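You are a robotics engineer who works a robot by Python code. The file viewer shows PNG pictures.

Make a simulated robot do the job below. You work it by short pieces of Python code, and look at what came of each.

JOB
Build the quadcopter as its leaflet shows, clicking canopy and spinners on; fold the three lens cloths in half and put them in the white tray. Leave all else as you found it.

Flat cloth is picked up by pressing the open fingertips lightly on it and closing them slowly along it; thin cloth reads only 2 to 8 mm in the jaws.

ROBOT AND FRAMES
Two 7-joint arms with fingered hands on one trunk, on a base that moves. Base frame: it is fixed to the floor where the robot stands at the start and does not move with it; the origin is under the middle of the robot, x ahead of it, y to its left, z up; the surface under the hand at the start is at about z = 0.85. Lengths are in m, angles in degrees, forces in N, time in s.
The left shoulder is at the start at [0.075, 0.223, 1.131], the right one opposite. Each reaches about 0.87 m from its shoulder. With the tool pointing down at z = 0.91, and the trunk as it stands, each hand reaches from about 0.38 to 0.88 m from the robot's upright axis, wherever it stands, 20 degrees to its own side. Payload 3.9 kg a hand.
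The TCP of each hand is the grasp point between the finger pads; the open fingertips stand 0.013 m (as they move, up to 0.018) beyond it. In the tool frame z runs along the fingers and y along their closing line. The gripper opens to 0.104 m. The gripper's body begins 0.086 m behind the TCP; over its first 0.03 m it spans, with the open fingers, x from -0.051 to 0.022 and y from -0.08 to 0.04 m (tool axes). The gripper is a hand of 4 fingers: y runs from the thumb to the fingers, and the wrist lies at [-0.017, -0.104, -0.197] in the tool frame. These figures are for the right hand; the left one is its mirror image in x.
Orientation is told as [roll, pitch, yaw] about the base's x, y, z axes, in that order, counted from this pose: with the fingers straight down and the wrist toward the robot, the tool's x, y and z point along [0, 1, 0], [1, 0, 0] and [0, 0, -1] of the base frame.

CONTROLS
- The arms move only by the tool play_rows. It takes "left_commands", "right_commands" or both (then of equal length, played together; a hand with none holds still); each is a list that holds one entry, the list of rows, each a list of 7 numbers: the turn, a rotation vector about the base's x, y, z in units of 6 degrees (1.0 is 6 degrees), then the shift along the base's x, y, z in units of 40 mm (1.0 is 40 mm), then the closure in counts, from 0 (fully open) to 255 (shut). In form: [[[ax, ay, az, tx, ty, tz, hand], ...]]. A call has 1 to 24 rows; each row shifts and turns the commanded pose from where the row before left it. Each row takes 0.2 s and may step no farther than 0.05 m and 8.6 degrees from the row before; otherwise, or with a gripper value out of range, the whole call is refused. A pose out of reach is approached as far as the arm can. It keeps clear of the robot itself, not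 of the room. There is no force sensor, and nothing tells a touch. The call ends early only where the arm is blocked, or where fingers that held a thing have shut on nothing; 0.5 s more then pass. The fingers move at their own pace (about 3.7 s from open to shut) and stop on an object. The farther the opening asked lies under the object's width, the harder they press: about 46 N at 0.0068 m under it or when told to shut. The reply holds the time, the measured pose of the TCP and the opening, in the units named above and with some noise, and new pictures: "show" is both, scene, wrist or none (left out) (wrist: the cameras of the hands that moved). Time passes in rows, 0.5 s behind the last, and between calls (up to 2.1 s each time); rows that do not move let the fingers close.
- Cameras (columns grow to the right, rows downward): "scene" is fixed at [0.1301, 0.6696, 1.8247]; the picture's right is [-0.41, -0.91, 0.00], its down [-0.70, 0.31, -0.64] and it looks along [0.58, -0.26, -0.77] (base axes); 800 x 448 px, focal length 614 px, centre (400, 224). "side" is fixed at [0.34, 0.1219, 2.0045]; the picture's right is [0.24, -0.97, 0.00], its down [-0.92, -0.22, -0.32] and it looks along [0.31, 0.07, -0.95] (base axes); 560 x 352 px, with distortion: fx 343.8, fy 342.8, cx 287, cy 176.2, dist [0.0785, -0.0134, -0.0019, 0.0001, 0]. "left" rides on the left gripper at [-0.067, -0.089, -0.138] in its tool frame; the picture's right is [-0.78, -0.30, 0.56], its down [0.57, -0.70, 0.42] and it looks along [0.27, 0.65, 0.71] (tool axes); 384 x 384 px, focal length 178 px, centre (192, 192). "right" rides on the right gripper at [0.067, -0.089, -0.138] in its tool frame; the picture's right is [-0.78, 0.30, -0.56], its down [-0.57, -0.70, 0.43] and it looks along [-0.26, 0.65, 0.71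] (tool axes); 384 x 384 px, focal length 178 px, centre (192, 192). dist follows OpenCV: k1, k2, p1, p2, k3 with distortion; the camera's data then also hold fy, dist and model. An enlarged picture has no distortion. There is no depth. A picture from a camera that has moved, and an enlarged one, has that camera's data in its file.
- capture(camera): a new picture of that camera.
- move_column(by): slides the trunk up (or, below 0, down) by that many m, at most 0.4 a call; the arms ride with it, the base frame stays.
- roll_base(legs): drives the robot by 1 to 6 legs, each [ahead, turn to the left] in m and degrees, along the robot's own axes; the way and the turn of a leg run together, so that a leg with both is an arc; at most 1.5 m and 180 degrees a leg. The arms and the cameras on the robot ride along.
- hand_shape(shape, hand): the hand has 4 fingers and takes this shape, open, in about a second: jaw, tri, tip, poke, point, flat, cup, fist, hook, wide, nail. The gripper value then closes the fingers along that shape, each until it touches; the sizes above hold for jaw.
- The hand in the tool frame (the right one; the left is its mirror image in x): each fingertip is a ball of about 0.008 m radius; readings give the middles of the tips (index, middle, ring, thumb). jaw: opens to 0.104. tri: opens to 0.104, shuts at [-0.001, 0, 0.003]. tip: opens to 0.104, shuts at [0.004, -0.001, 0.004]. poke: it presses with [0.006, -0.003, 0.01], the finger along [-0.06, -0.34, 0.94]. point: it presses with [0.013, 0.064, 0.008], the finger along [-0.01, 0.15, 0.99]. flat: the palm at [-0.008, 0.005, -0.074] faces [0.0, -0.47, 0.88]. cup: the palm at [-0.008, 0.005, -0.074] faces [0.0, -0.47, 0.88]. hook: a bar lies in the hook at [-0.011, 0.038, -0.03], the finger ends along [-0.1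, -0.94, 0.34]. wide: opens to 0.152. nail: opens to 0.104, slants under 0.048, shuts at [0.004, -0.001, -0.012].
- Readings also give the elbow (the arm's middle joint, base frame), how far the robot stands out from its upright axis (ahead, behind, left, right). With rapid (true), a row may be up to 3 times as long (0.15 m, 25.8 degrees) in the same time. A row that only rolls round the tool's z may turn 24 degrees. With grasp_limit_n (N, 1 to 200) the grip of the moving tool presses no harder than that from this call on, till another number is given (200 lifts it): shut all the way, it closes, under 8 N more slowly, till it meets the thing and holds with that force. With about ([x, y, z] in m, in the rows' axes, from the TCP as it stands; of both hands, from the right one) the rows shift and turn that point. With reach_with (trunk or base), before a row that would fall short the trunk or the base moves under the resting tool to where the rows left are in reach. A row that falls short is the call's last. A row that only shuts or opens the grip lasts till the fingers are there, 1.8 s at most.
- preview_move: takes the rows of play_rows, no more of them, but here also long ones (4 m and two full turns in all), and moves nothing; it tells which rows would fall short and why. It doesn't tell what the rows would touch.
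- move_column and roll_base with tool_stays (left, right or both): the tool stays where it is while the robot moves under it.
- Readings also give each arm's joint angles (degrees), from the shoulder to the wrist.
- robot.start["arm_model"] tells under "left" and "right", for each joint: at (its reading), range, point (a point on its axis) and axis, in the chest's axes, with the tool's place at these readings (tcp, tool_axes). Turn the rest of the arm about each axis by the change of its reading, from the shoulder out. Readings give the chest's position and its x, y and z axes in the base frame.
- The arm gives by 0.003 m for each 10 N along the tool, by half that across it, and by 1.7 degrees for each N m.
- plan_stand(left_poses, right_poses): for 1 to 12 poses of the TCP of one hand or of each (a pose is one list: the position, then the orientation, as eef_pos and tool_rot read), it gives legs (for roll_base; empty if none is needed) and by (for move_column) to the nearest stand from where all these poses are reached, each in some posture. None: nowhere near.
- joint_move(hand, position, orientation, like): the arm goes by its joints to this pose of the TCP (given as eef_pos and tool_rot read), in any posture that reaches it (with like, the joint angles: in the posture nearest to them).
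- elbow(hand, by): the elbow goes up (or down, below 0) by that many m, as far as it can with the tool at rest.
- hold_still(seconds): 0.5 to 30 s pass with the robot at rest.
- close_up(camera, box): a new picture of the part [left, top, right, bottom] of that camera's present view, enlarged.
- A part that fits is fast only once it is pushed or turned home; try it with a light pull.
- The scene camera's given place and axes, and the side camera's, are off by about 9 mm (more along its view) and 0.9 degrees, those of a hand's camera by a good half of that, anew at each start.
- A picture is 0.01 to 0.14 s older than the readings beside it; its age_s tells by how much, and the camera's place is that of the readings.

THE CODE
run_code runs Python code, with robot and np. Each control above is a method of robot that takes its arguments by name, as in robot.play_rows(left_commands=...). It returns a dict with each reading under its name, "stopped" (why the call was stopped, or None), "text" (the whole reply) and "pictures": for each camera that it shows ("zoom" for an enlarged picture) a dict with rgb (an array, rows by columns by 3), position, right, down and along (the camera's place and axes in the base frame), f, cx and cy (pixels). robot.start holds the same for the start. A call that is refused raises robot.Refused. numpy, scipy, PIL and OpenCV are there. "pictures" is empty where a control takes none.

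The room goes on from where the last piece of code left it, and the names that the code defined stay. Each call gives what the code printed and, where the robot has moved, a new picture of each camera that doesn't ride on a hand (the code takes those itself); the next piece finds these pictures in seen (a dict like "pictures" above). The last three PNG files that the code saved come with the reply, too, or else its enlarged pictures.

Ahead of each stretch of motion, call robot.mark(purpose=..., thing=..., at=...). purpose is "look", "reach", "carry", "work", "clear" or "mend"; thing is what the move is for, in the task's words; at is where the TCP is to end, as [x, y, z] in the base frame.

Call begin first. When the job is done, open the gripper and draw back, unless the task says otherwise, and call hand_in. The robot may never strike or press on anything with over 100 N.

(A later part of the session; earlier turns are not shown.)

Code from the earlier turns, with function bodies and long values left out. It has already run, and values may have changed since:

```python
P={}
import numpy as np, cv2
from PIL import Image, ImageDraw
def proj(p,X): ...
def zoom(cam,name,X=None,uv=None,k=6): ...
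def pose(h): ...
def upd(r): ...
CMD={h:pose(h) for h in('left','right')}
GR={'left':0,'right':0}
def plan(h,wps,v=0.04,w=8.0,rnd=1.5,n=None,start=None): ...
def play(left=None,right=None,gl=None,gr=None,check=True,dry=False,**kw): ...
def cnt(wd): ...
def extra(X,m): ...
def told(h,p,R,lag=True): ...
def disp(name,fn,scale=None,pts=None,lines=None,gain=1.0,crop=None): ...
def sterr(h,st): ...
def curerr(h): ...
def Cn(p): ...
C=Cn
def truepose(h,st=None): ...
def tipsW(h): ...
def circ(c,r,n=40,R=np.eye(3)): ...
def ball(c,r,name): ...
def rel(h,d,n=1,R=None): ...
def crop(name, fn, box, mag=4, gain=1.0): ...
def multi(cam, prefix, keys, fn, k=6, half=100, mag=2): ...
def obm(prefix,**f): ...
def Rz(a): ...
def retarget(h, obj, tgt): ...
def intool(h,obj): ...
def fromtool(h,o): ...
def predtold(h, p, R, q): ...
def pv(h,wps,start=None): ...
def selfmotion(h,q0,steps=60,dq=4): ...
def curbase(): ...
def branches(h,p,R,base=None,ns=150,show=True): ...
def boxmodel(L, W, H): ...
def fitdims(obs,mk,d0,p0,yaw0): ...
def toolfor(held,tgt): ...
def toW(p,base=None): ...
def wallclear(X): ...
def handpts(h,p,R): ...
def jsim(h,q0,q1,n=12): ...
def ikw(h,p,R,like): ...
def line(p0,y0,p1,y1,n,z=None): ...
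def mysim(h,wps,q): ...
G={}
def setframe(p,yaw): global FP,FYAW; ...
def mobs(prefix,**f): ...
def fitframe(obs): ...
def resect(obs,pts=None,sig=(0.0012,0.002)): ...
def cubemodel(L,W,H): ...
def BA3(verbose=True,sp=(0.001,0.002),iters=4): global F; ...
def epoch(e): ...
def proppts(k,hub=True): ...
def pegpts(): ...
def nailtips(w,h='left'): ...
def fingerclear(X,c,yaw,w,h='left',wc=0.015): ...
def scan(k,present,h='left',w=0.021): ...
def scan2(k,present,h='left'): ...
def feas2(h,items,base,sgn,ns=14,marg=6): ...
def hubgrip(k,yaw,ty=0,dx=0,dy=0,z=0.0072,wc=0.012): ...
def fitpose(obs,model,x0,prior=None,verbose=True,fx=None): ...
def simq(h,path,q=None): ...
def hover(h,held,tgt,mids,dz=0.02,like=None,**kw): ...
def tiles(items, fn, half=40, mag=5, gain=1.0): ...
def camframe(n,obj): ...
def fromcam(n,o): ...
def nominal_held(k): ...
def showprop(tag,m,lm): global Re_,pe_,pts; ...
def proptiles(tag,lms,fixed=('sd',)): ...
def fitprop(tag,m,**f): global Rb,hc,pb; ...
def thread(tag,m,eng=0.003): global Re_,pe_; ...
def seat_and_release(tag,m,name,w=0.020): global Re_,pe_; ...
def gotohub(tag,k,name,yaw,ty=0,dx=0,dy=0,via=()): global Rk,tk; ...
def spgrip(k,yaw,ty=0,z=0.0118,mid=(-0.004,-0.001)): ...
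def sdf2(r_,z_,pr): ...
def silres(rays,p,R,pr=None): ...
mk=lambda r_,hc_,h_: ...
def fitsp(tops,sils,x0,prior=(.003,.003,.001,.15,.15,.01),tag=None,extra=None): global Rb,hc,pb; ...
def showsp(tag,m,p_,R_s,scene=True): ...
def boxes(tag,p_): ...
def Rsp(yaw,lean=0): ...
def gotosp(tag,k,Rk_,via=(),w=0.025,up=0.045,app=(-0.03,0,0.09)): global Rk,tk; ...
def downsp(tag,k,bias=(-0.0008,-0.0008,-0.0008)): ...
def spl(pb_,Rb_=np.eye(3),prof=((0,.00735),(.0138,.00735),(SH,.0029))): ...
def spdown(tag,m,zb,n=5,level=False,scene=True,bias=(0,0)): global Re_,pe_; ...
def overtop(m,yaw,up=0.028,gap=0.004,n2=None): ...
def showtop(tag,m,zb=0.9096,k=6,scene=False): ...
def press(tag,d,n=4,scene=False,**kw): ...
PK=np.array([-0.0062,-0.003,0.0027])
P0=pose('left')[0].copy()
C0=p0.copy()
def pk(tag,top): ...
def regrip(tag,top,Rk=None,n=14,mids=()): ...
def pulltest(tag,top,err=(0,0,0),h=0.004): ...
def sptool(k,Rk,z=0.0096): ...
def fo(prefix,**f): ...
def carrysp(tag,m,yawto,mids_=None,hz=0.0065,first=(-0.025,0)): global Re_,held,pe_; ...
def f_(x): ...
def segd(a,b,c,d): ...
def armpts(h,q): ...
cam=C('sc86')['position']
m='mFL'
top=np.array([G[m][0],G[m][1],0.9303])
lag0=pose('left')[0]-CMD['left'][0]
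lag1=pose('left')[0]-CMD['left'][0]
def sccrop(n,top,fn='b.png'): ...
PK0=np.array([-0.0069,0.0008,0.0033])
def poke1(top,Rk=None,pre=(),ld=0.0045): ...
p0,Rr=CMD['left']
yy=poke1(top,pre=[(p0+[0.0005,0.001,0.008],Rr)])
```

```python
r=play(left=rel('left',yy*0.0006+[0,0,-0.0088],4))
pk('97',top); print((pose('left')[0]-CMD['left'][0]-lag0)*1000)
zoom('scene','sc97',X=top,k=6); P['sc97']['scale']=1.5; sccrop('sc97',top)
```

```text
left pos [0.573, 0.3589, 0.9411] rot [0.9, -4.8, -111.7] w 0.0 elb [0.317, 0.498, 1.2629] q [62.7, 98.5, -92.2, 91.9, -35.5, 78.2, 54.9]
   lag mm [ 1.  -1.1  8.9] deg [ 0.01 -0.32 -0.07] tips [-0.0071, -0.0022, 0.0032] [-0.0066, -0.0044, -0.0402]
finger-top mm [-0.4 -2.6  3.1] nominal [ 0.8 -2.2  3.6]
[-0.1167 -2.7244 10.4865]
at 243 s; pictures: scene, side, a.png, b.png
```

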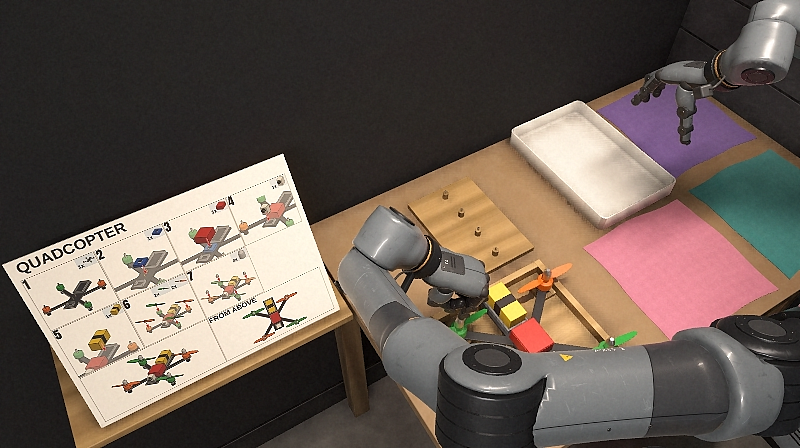

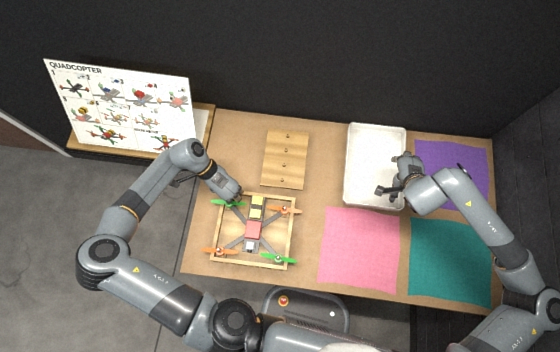

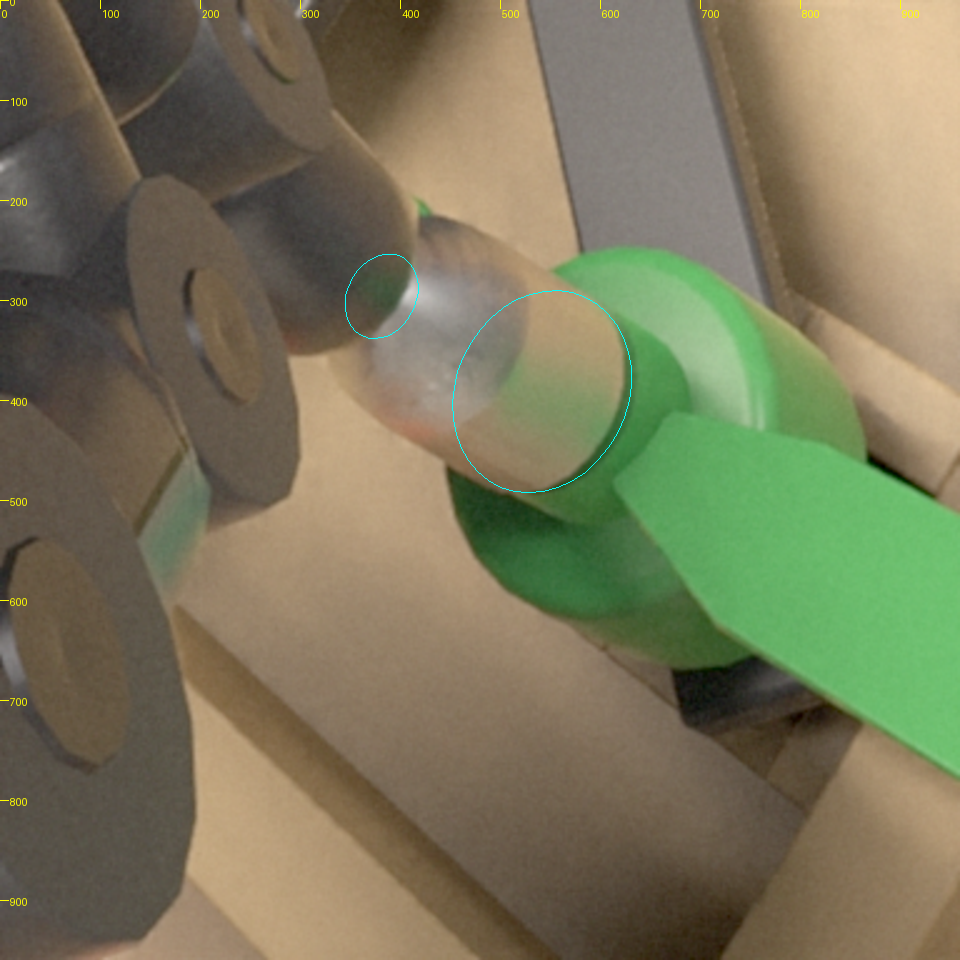

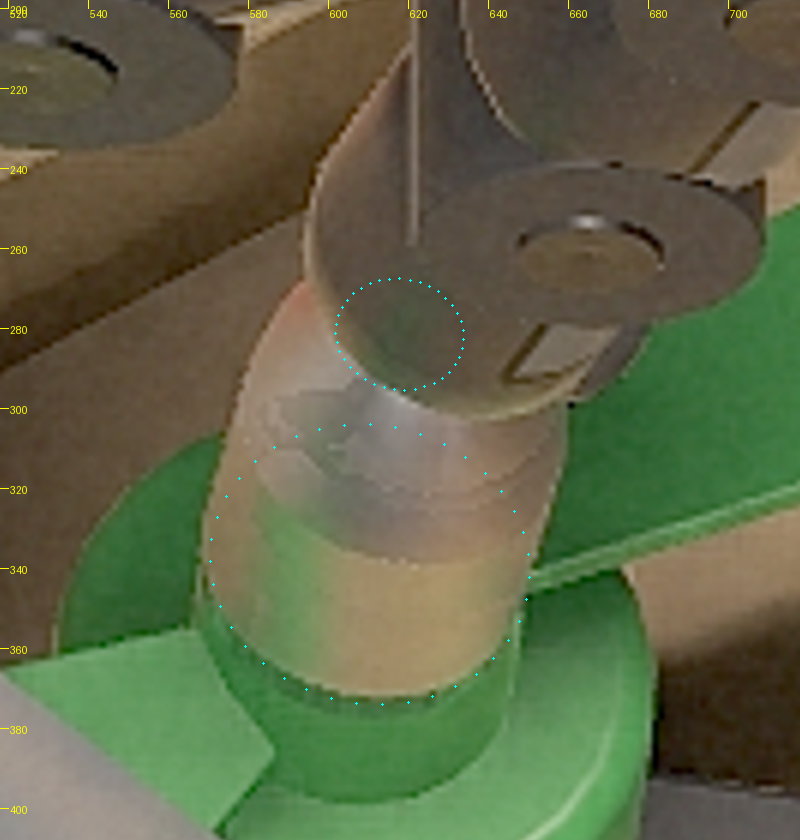

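```python
r=play(left=rel('left',[0.0,0.0034,-0.0012],4))
pk('98',top); print((pose('left')[0]-CMD['left'][0]-lag0)*1000)
zoom('scene','sc98',X=top,k=6); P['sc98']['scale']=1.5; sccrop('sc98',top)
```

```text
left pos [0.5731, 0.3616, 0.9412] rot [1.0, -4.9, -111.7] w 0.0 elb [0.317, 0.498, 1.2629] q [62.5, 98.6, -92.1, 91.5, -35.4, 78.5, 54.3]
   lag mm [ 1.1 -1.8 10.2] deg [-0.11 -0.37 -0.07] tips [-0.0072, 0.0007, 0.0037] [-0.0066, -0.0044, -0.0402]
finger-top mm [-1.4 -2.6  2.9] nominal [0.9 0.5 3.7]
[-0.0167 -3.4244 11.7865]
at 244 s; pictures: scene, side, a.png, b.png
```

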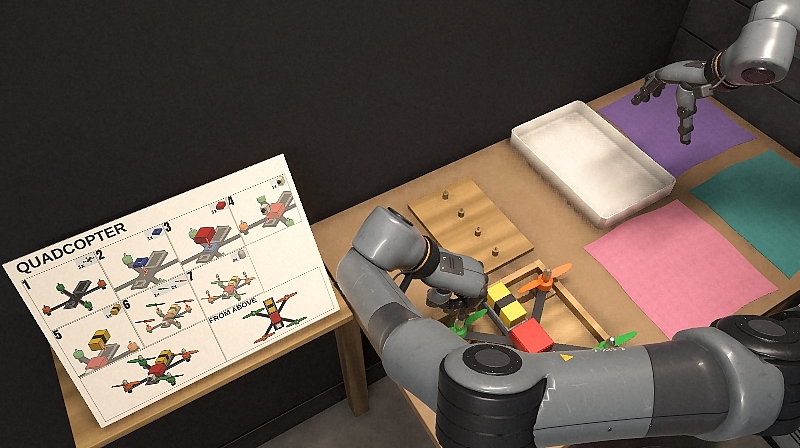

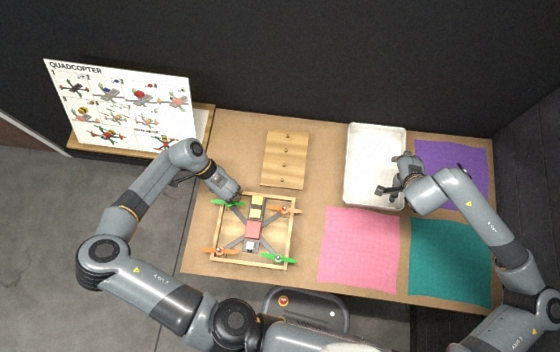

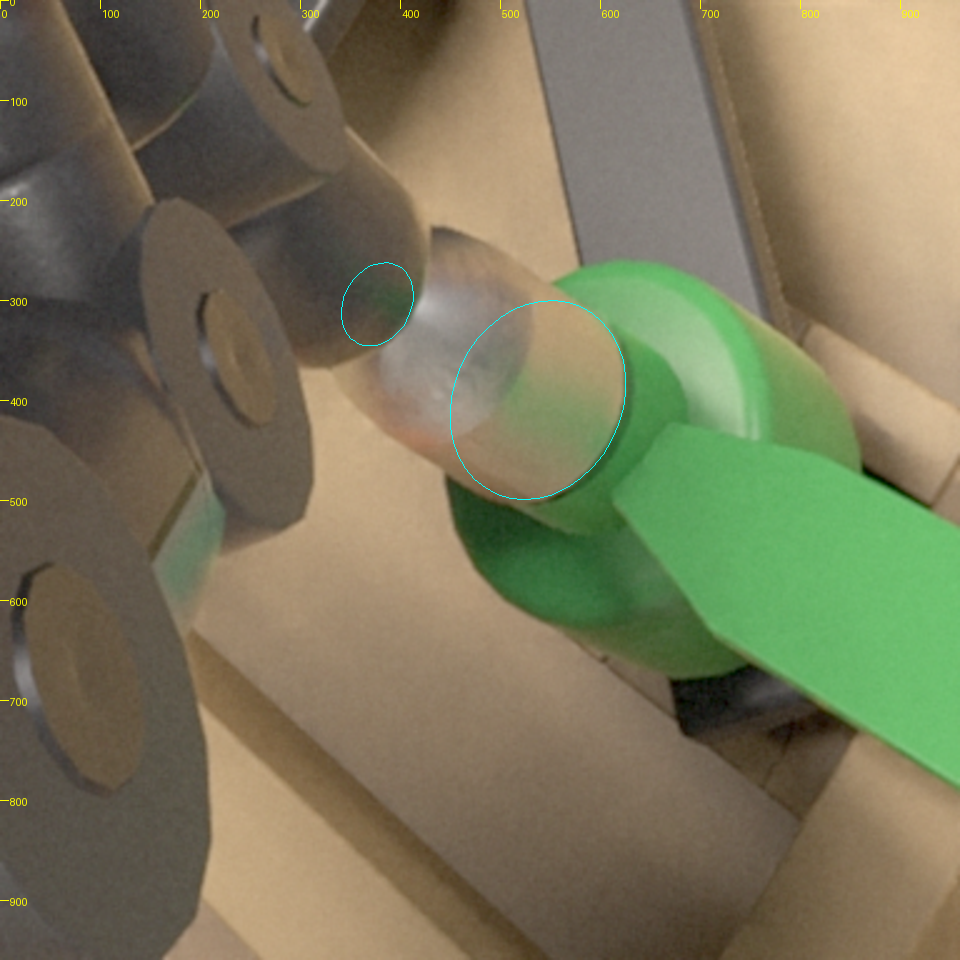

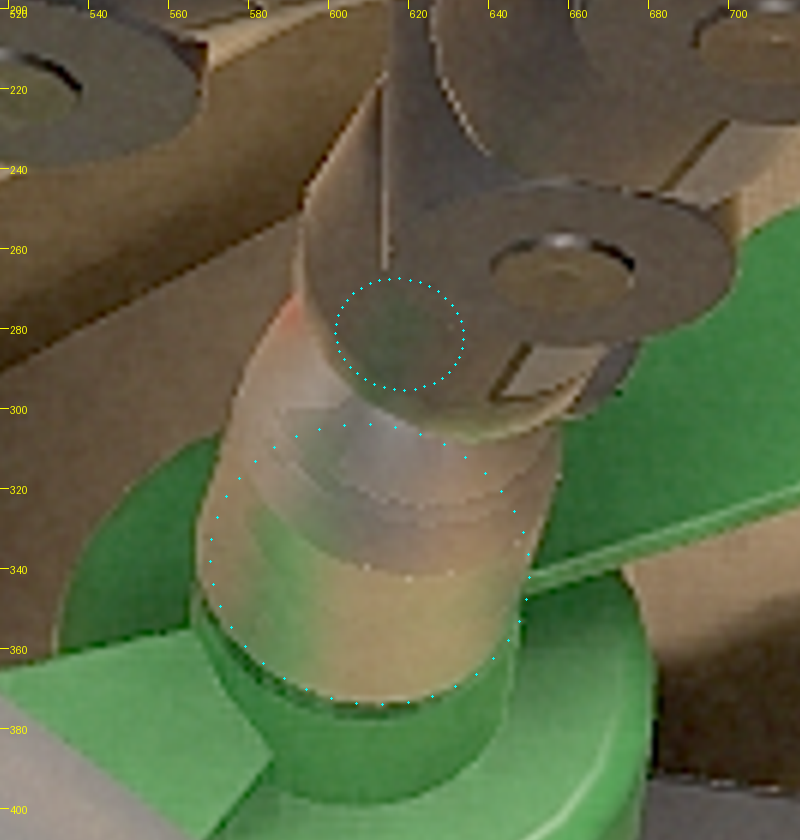

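```python
r=play(left=rel('left',[0.0008,0.0030,0.0],4))
pk('99',top); print((pose('left')[0]-CMD['left'][0]-lag0)*1000)
zoom('scene','sc99',X=top,k=6); P['sc99']['scale']=1.5; sccrop('sc99',top)
```

```text
left pos [0.5739, 0.3645, 0.9415] rot [1.0, -5.0, -111.7] w 0.0 elb [0.3169, 0.498, 1.2619] q [62.4, 98.4, -92.1, 90.8, -35.2, 79.0, 53.9]
   lag mm [ 1.1 -1.9 10.5] deg [-0.21 -0.33 -0.07] tips [-0.0073, 0.0016, 0.0036] [-0.0066, -0.0044, -0.0402]
finger-top mm [-1.1 -0.5  3.3] nominal [1.7 3.4 3.9]
[-0.0167 -3.5244 12.0865]
at 245 s; pictures: scene, side, a.png, b.png
```

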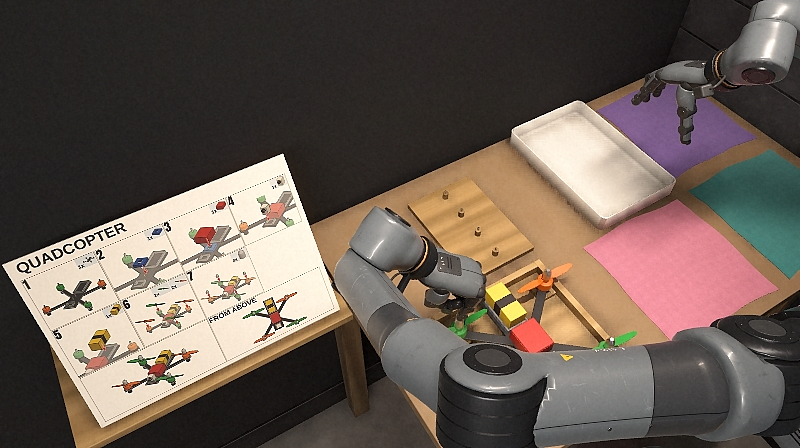

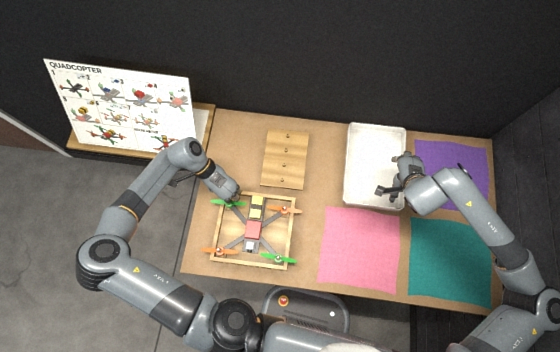

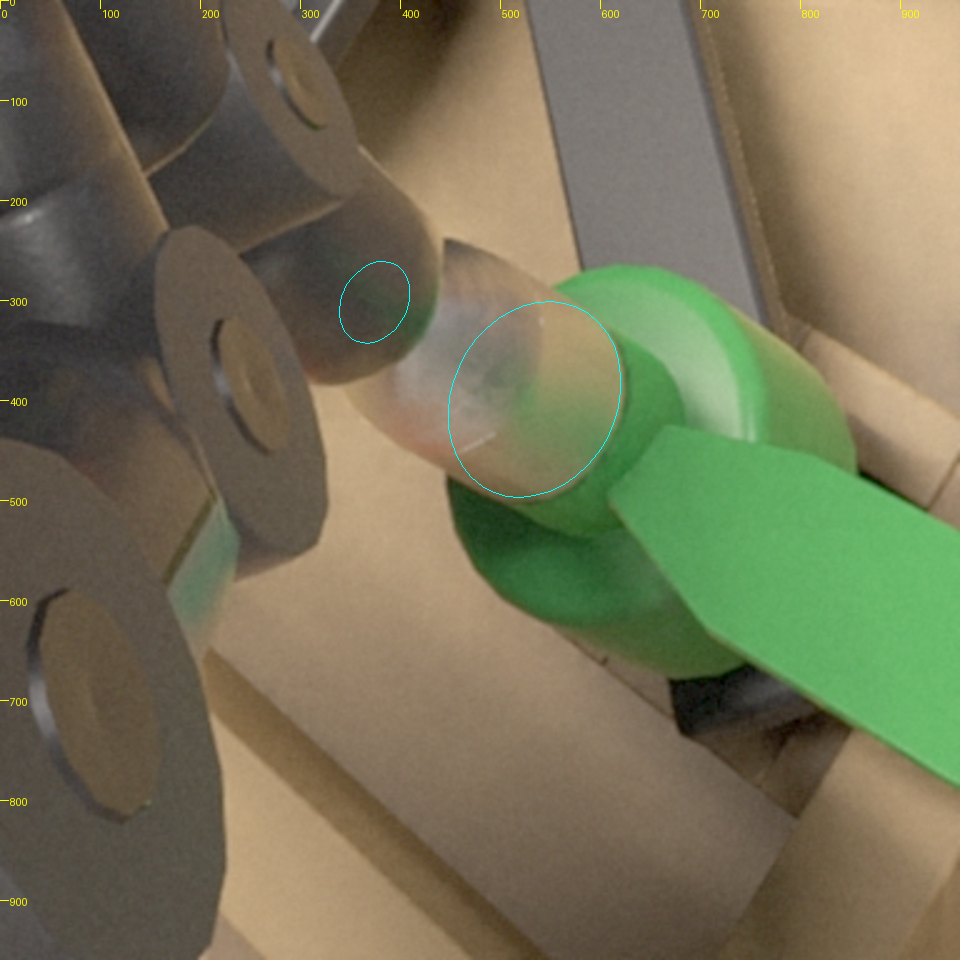

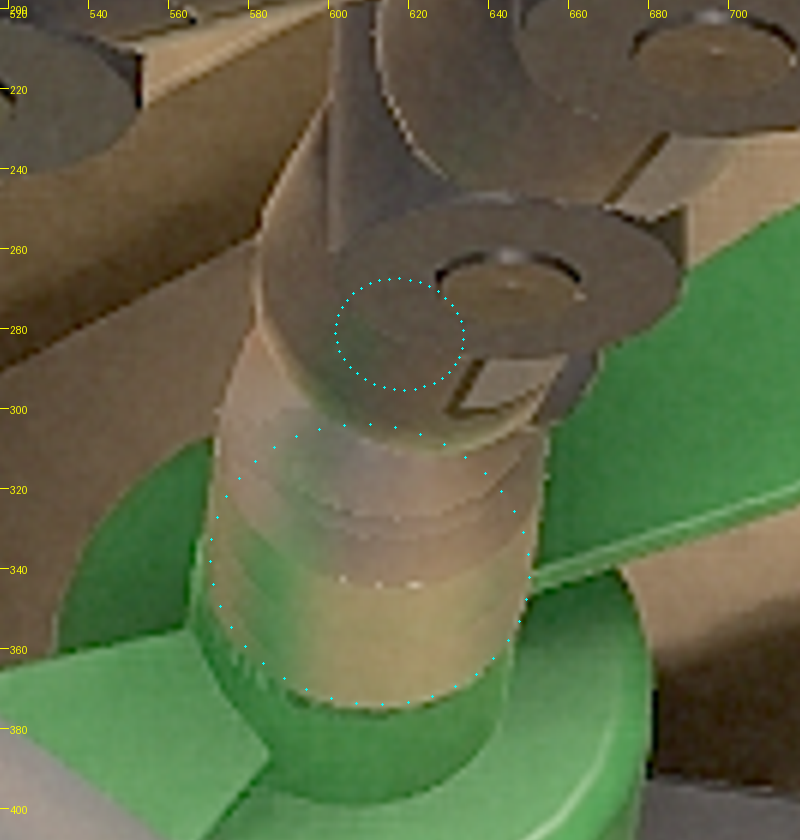

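```python
p0,Rr=CMD['left']; un=[(p0+[-0.0003,-0.002,0.006],Rr),(p0+[-0.0006,-0.0035,0.013],Rr),(p0+[-0.003,-0.004,0.035],Rr)]
m='mNL'; topL=np.array([G[m][0],G[m][1],0.9303])
for yaw in(-110,-120,-130,-145,-160,-175):
    R2=Rsp(yaw,0); t2=topL+[0,0,0.012]; q2=simq('left',plan('left',un+[(t2+[0,0,0.02],R2),(t2,R2)])); a=armpts('left',q2); tb=topL-[0,0,0.021]
    print(yaw,q2.round(0),[round(float(segd(cam,tb,a[i],a[j])),3) for i,j in((1,3),(3,4),(4,5))],pv('left',un+[(t2+[0,0,0.02],R2),(t2,R2)]))
```

```text
-110 [ 57. 126. -98. 122. -40.  70.  51.] [0.095, 0.045, 0.033] every row is in reach
-120 [ 58. 122. -97. 120. -44.  75.  48.] [0.081, 0.038, 0.036] every row is in reach
-130 [ 59. 119. -95. 119. -48.  79.  44.] [0.069, 0.033, 0.039] every row is in reach
-145 [ 61. 115. -93. 119. -55.  85.  39.] [0.053, 0.026, 0.044] every row is in reach
-160 [ 63. 111. -92. 119. -62.  91.  33.] [0.039, 0.022, 0.052] every row is in reach
-175 [ 64. 108. -91. 121. -68.  96.  27.] [0.028, 0.019, 0.059] every row is in reach
at 245 s; pictures: scene, side
```

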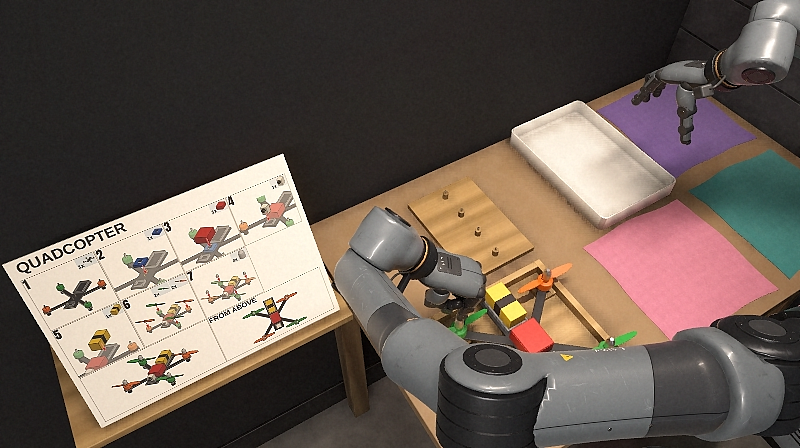

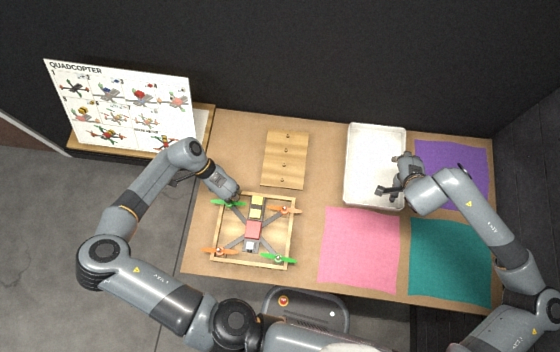

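```python
R2=Rsp(-125,0); t2=topL+[0,0,0.0072+0.006]-R2@PK0
q2=simq('left',plan('left',un+[(t2+[0,0,0.02],R2),(t2,R2)])); p,R=predtold('left',t2,R2,q2); p=p+[0,-0.001,0.001]
robot.mark(purpose='reach',thing='spinner',at=[float(topL[0]),float(topL[1]),0.945])
path=un[:2]+plan('left',[un[2],(p+[0.008,0,0.02],R),(p,R)],v=0.032,rnd=1.2,start=un[1])
r=play(left=path); lag0=pose('left')[0]-CMD['left'][0]
c=np.array([topL[0],topL[1],0.9096]); pt,Rt=truepose('left'); print((tipsW('left')[0]-topL)*1000,(pt+Rt@PK0-topL)*1000)
zoom('left','L100',X=c+[0,0,0.012],k=6); disp('L100','a.png',gain=1.6,lines=spl(c)[::2]+[ball(pt+Rt@PK0,0.007,'L100')])
zoom('scene','sc100',X=topL,k=6); P['sc100']['scale']=1.5; sccrop('sc100',topL)
multi('side','sd100',['tFL4','tFR4','tNR4'],'c.png',half=60,mag=3)
```

```text
left pos [0.4187, 0.3433, 0.9505] rot [-1.1, -4.3, -124.5] w 0.0 elb [0.213, 0.489, 1.313] q [61.4, 121.5, -96.9, 120.5, -45.8, 78.0, 47.5]
   lag mm [ 0.4  1.5 -1.5] deg [ 0.06 -0.39 -0.13] tips [-0.0066, 0.0001, 0.0031] [-0.0066, -0.0044, -0.0402]
[ 0.2825  1.0406 12.7338] [-0.3739  0.634  12.5794]
at 248 s; pictures: scene, side, a.png, b.png, c.png
```

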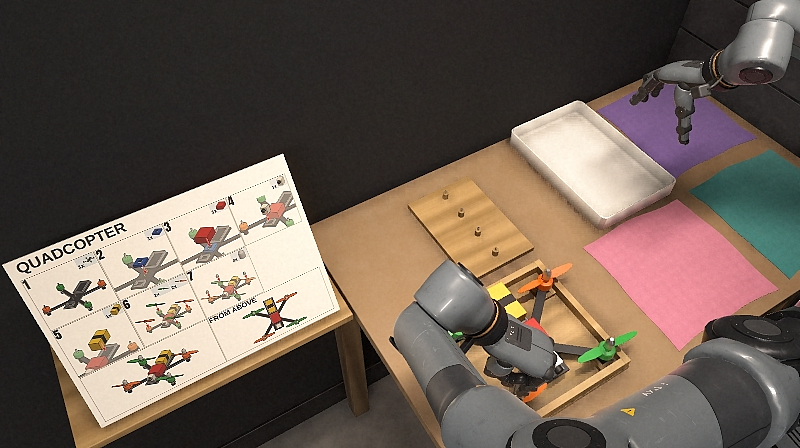

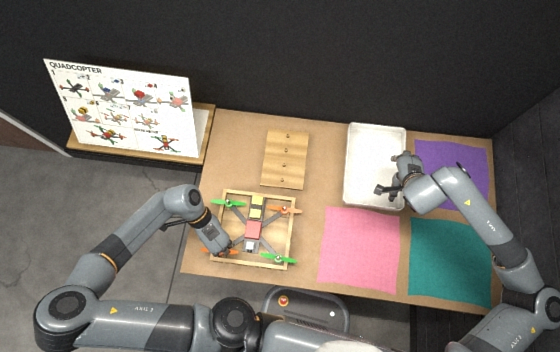

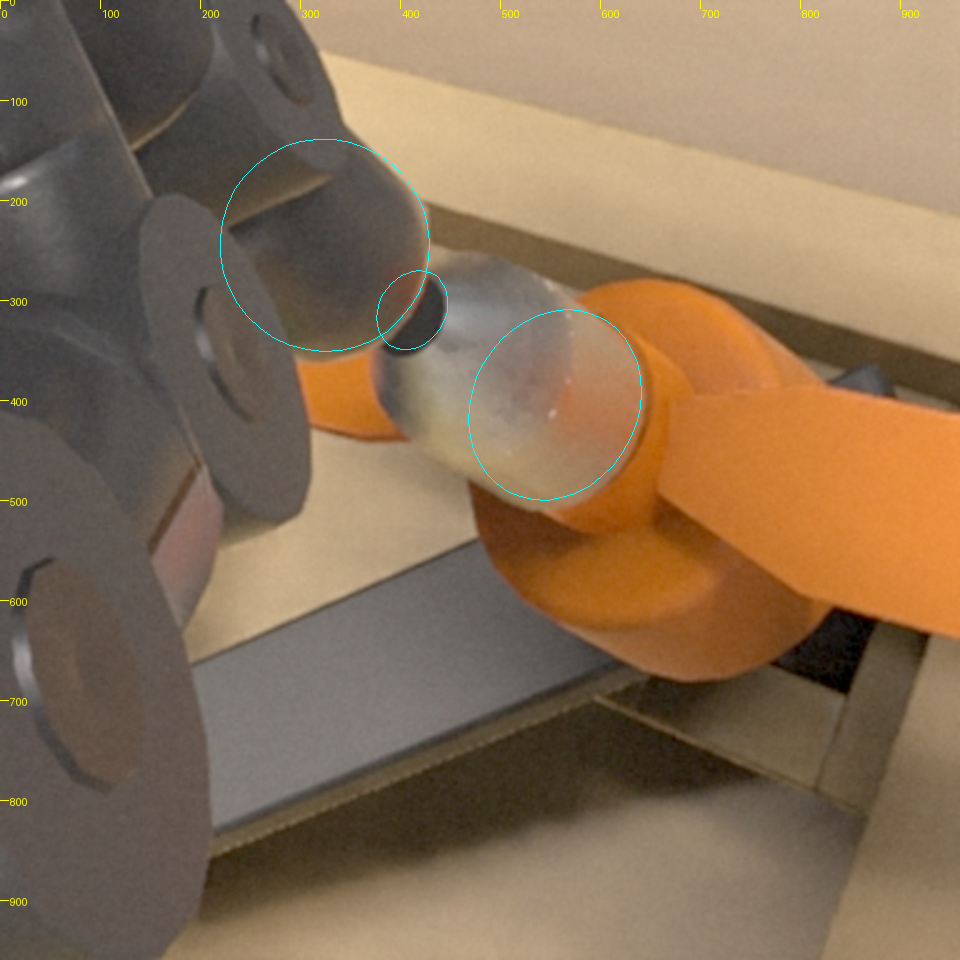

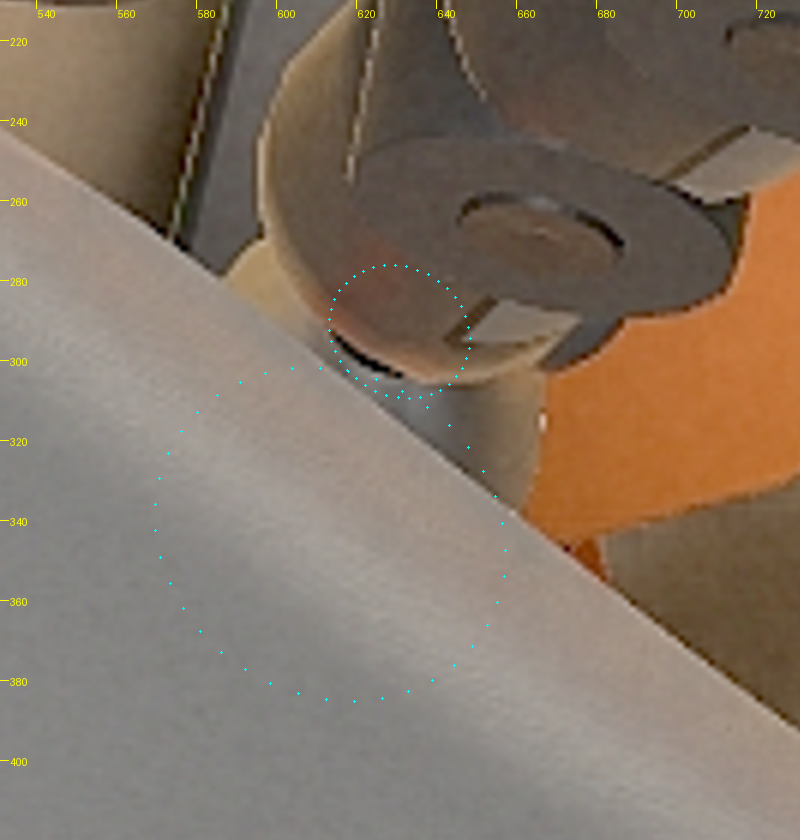

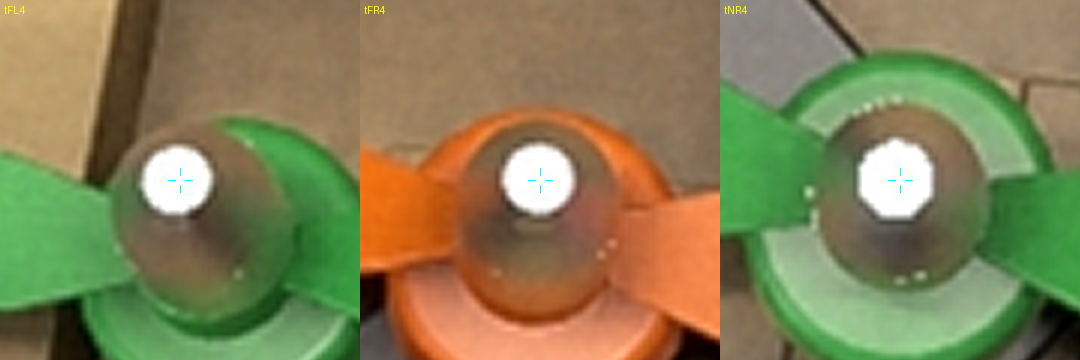

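```python
robot.mark(purpose='work',thing='spinner',at=[float(topL[0]),float(topL[1]),0.938])
p0,Rr=CMD['left']; yy=Rr[:,1]*[1,1,0]; e=p0+[0,-0.0002,-0.0054]
r=play(left=[(e+[0,0,0.0015],Rr),(e+[0,0,-0.0015]-yy*0.0002,Rr),(e+[0,0,-0.0048]-yy*0.0006,Rr)])
top=topL; pk('101',top); print((pose('left')[0]-CMD['left'][0]-lag0)*1000)
zoom('scene','sc101',X=topL,k=6); P['sc101']['scale']=1.5; sccrop('sc101',topL)
```

```text
left pos [0.4185, 0.3428, 0.9434] rot [-1.2, -4.4, -124.5] w 0.0 elb [0.2168, 0.491, 1.311] q [60.6, 120.5, -97.3, 120.0, -45.9, 77.0, 47.1]
   lag mm [-0.1  0.7  1.6] deg [ 0.03 -0.25 -0.14] tips [-0.0066, 0.0001, 0.0031] [-0.0066, -0.0044, -0.0402]
finger-top mm [0.  0.5 5.6] nominal [2.1 2.8 5.8]
[-0.5375 -0.7938  3.1   ]
at 250 s; pictures: scene, side, a.png, b.png
```

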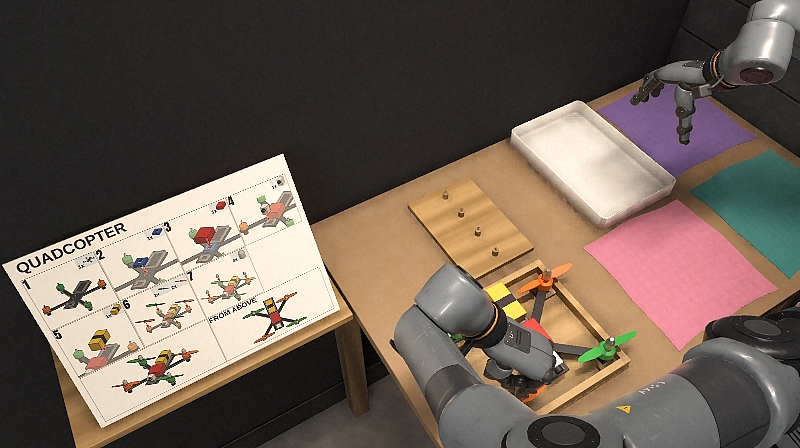

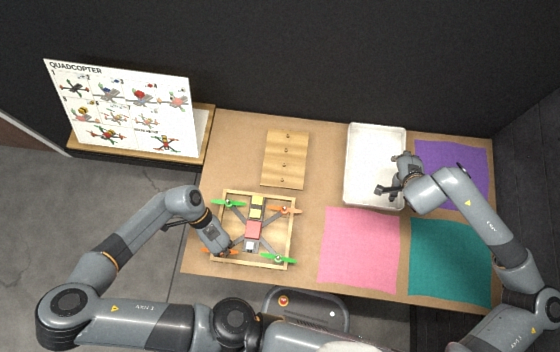

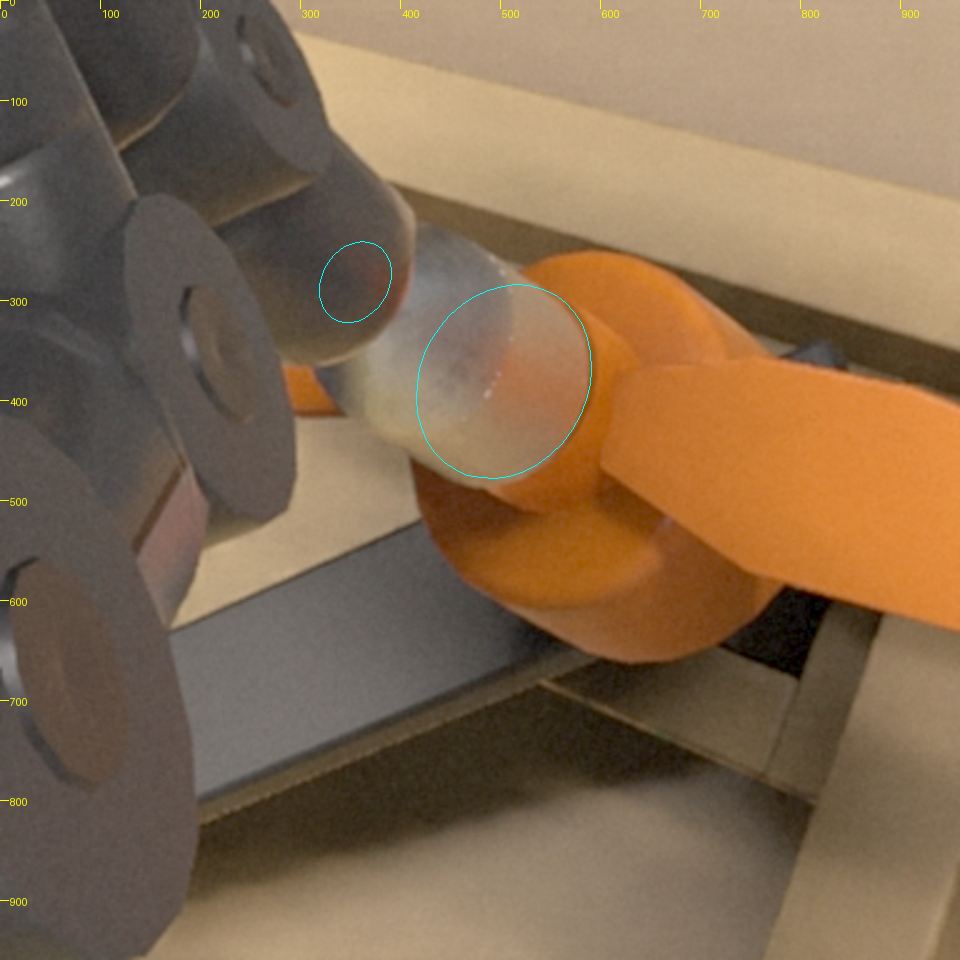

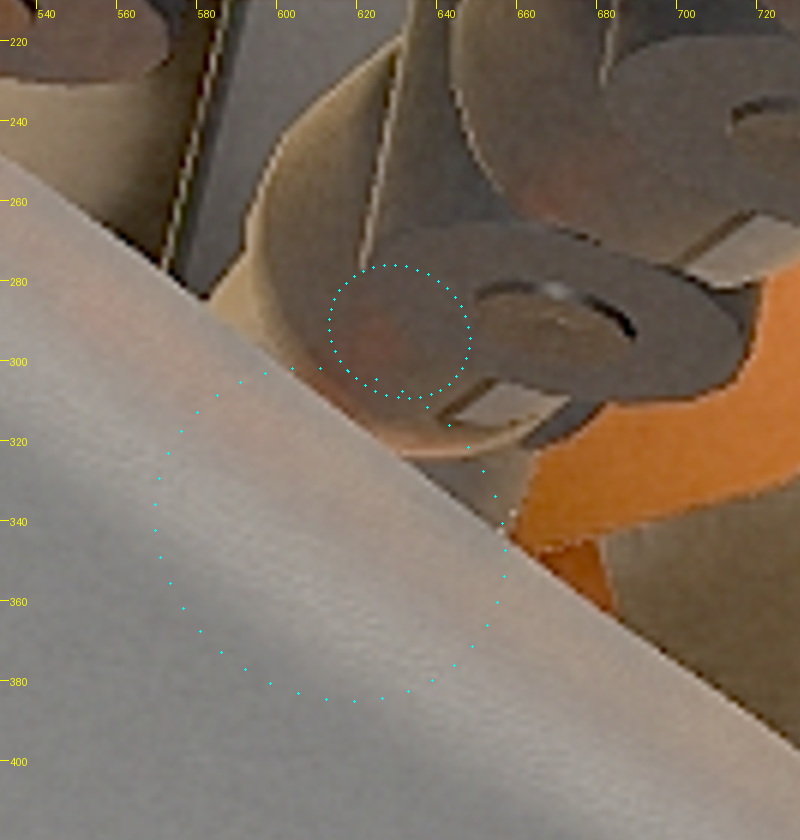

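```python
r=play(left=rel('left',-yy*0.0016+[0,0,-0.0088],4))
pk('102',top); print((pose('left')[0]-CMD['left'][0]-lag0)*1000)
zoom('scene','sc102',X=topL,k=6); P['sc102']['scale']=1.5; sccrop('sc102',topL)
```

```text
left pos [0.4179, 0.3422, 0.9414] rot [-1.4, -4.5, -124.4] w 0.0 elb [0.2198, 0.4909, 1.3099] q [60.3, 119.8, -97.3, 119.4, -45.8, 76.9, 47.1]
   lag mm [-1.6 -1.2  8.4] deg [ 0.06 -0.03 -0.05] tips [-0.0068, -0.0012, 0.0033] [-0.0066, -0.0044, -0.0402]
finger-top mm [-0.   1.   3.3] nominal [1.5 2.2 3.8]
[-2.0374 -2.7106  9.9   ]
at 251 s; pictures: scene, side, a.png, b.png
```

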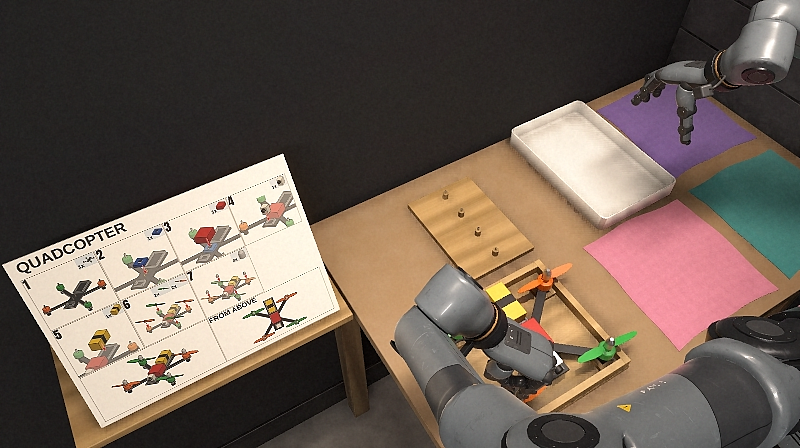

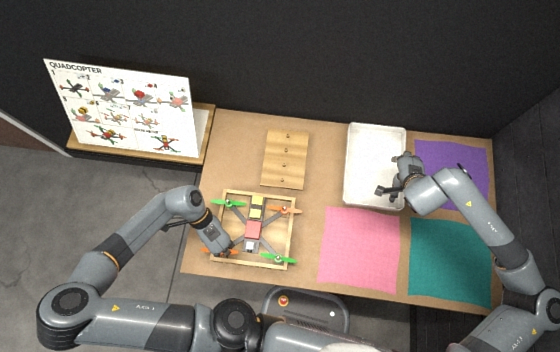

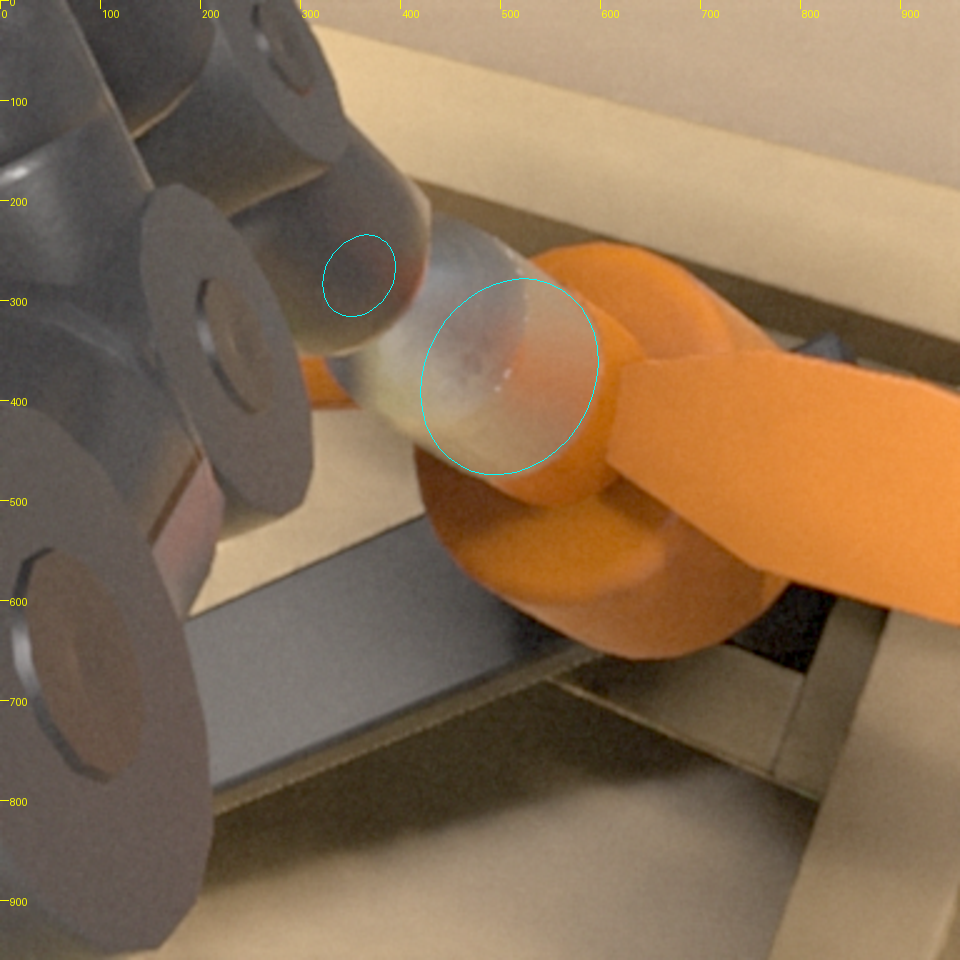

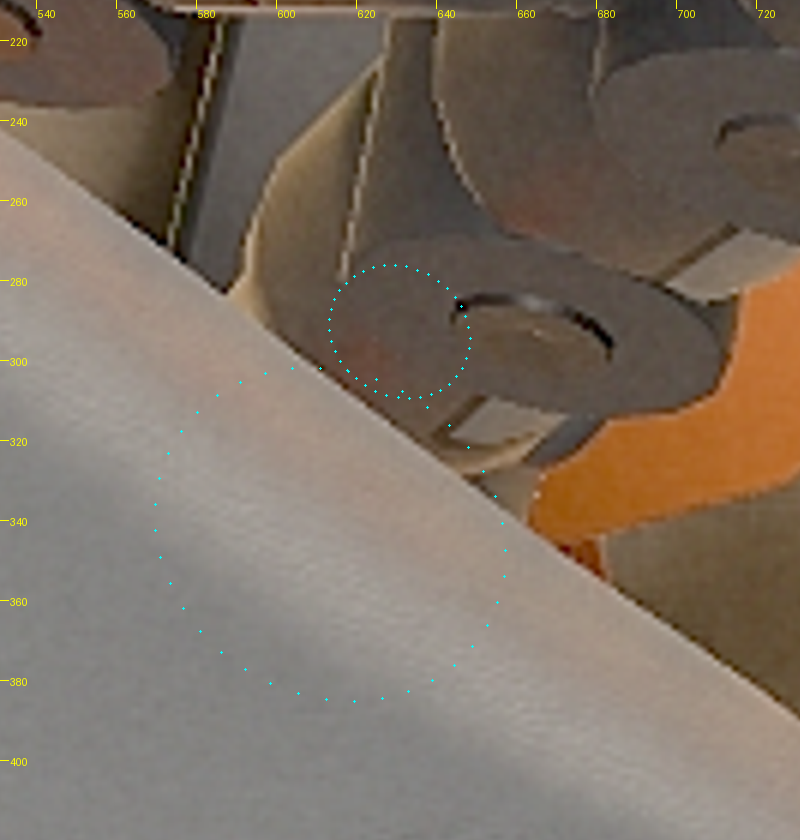

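```python
p0,Rr=CMD['left']
r=play(left=[(p0+yy*0.0012+[0,0,0.006],Rr),(p0+yy*0.0022+[0,0,0.013],Rr),(p0+yy*0.0022+[0,0,0.027],Rr)])
r=upd(robot.hand_shape(shape='tip',hand='left')); GR['left']=0
c=np.array([top[0],top[1],0.9085])
zoom('left','L103',X=c+[0,0,0.01],k=6); disp('L103','b.png',gain=1.6,lines=spl(c)[::2])
robot.mark(purpose='work',thing='spinner',at=[float(top[0]),float(top[1]),0.921])
err=regrip('104',top+[0.0002,0.0002,0])
```

```text
left pos [0.4189, 0.3432, 0.959] rot [-1.1, -4.3, -124.5] w 0.0 elb [0.2091, 0.487, 1.3159] q [61.0, 122.5, -95.4, 121.1, -45.3, 79.0, 47.9]
   lag mm [ 0.6  1.6 -1. ] deg [ 0.06 -0.39 -0.13] tips [-0.007, 0.0006, 0.0032] [-0.0069, -0.0034, -0.04]
left pos [0.4158, 0.3434, 0.9246] rot [-1.2, -4.3, -124.4] w 0.0181 elb [0.2239, 0.4918, 1.308] q [58.0, 118.9, -97.6, 119.5, -46.4, 74.1, 45.8]
   lag mm [ 0.8  1.4 -1.9] deg [ 0.  -0.   0.1] tips [-0.0081, 0.0146, 0.0029] [-0.0001, -0.0166, 0.0031]
err [0.0726 0.6852 0.8485]
at 258 s; pictures: scene, side, b.png, a.png
```

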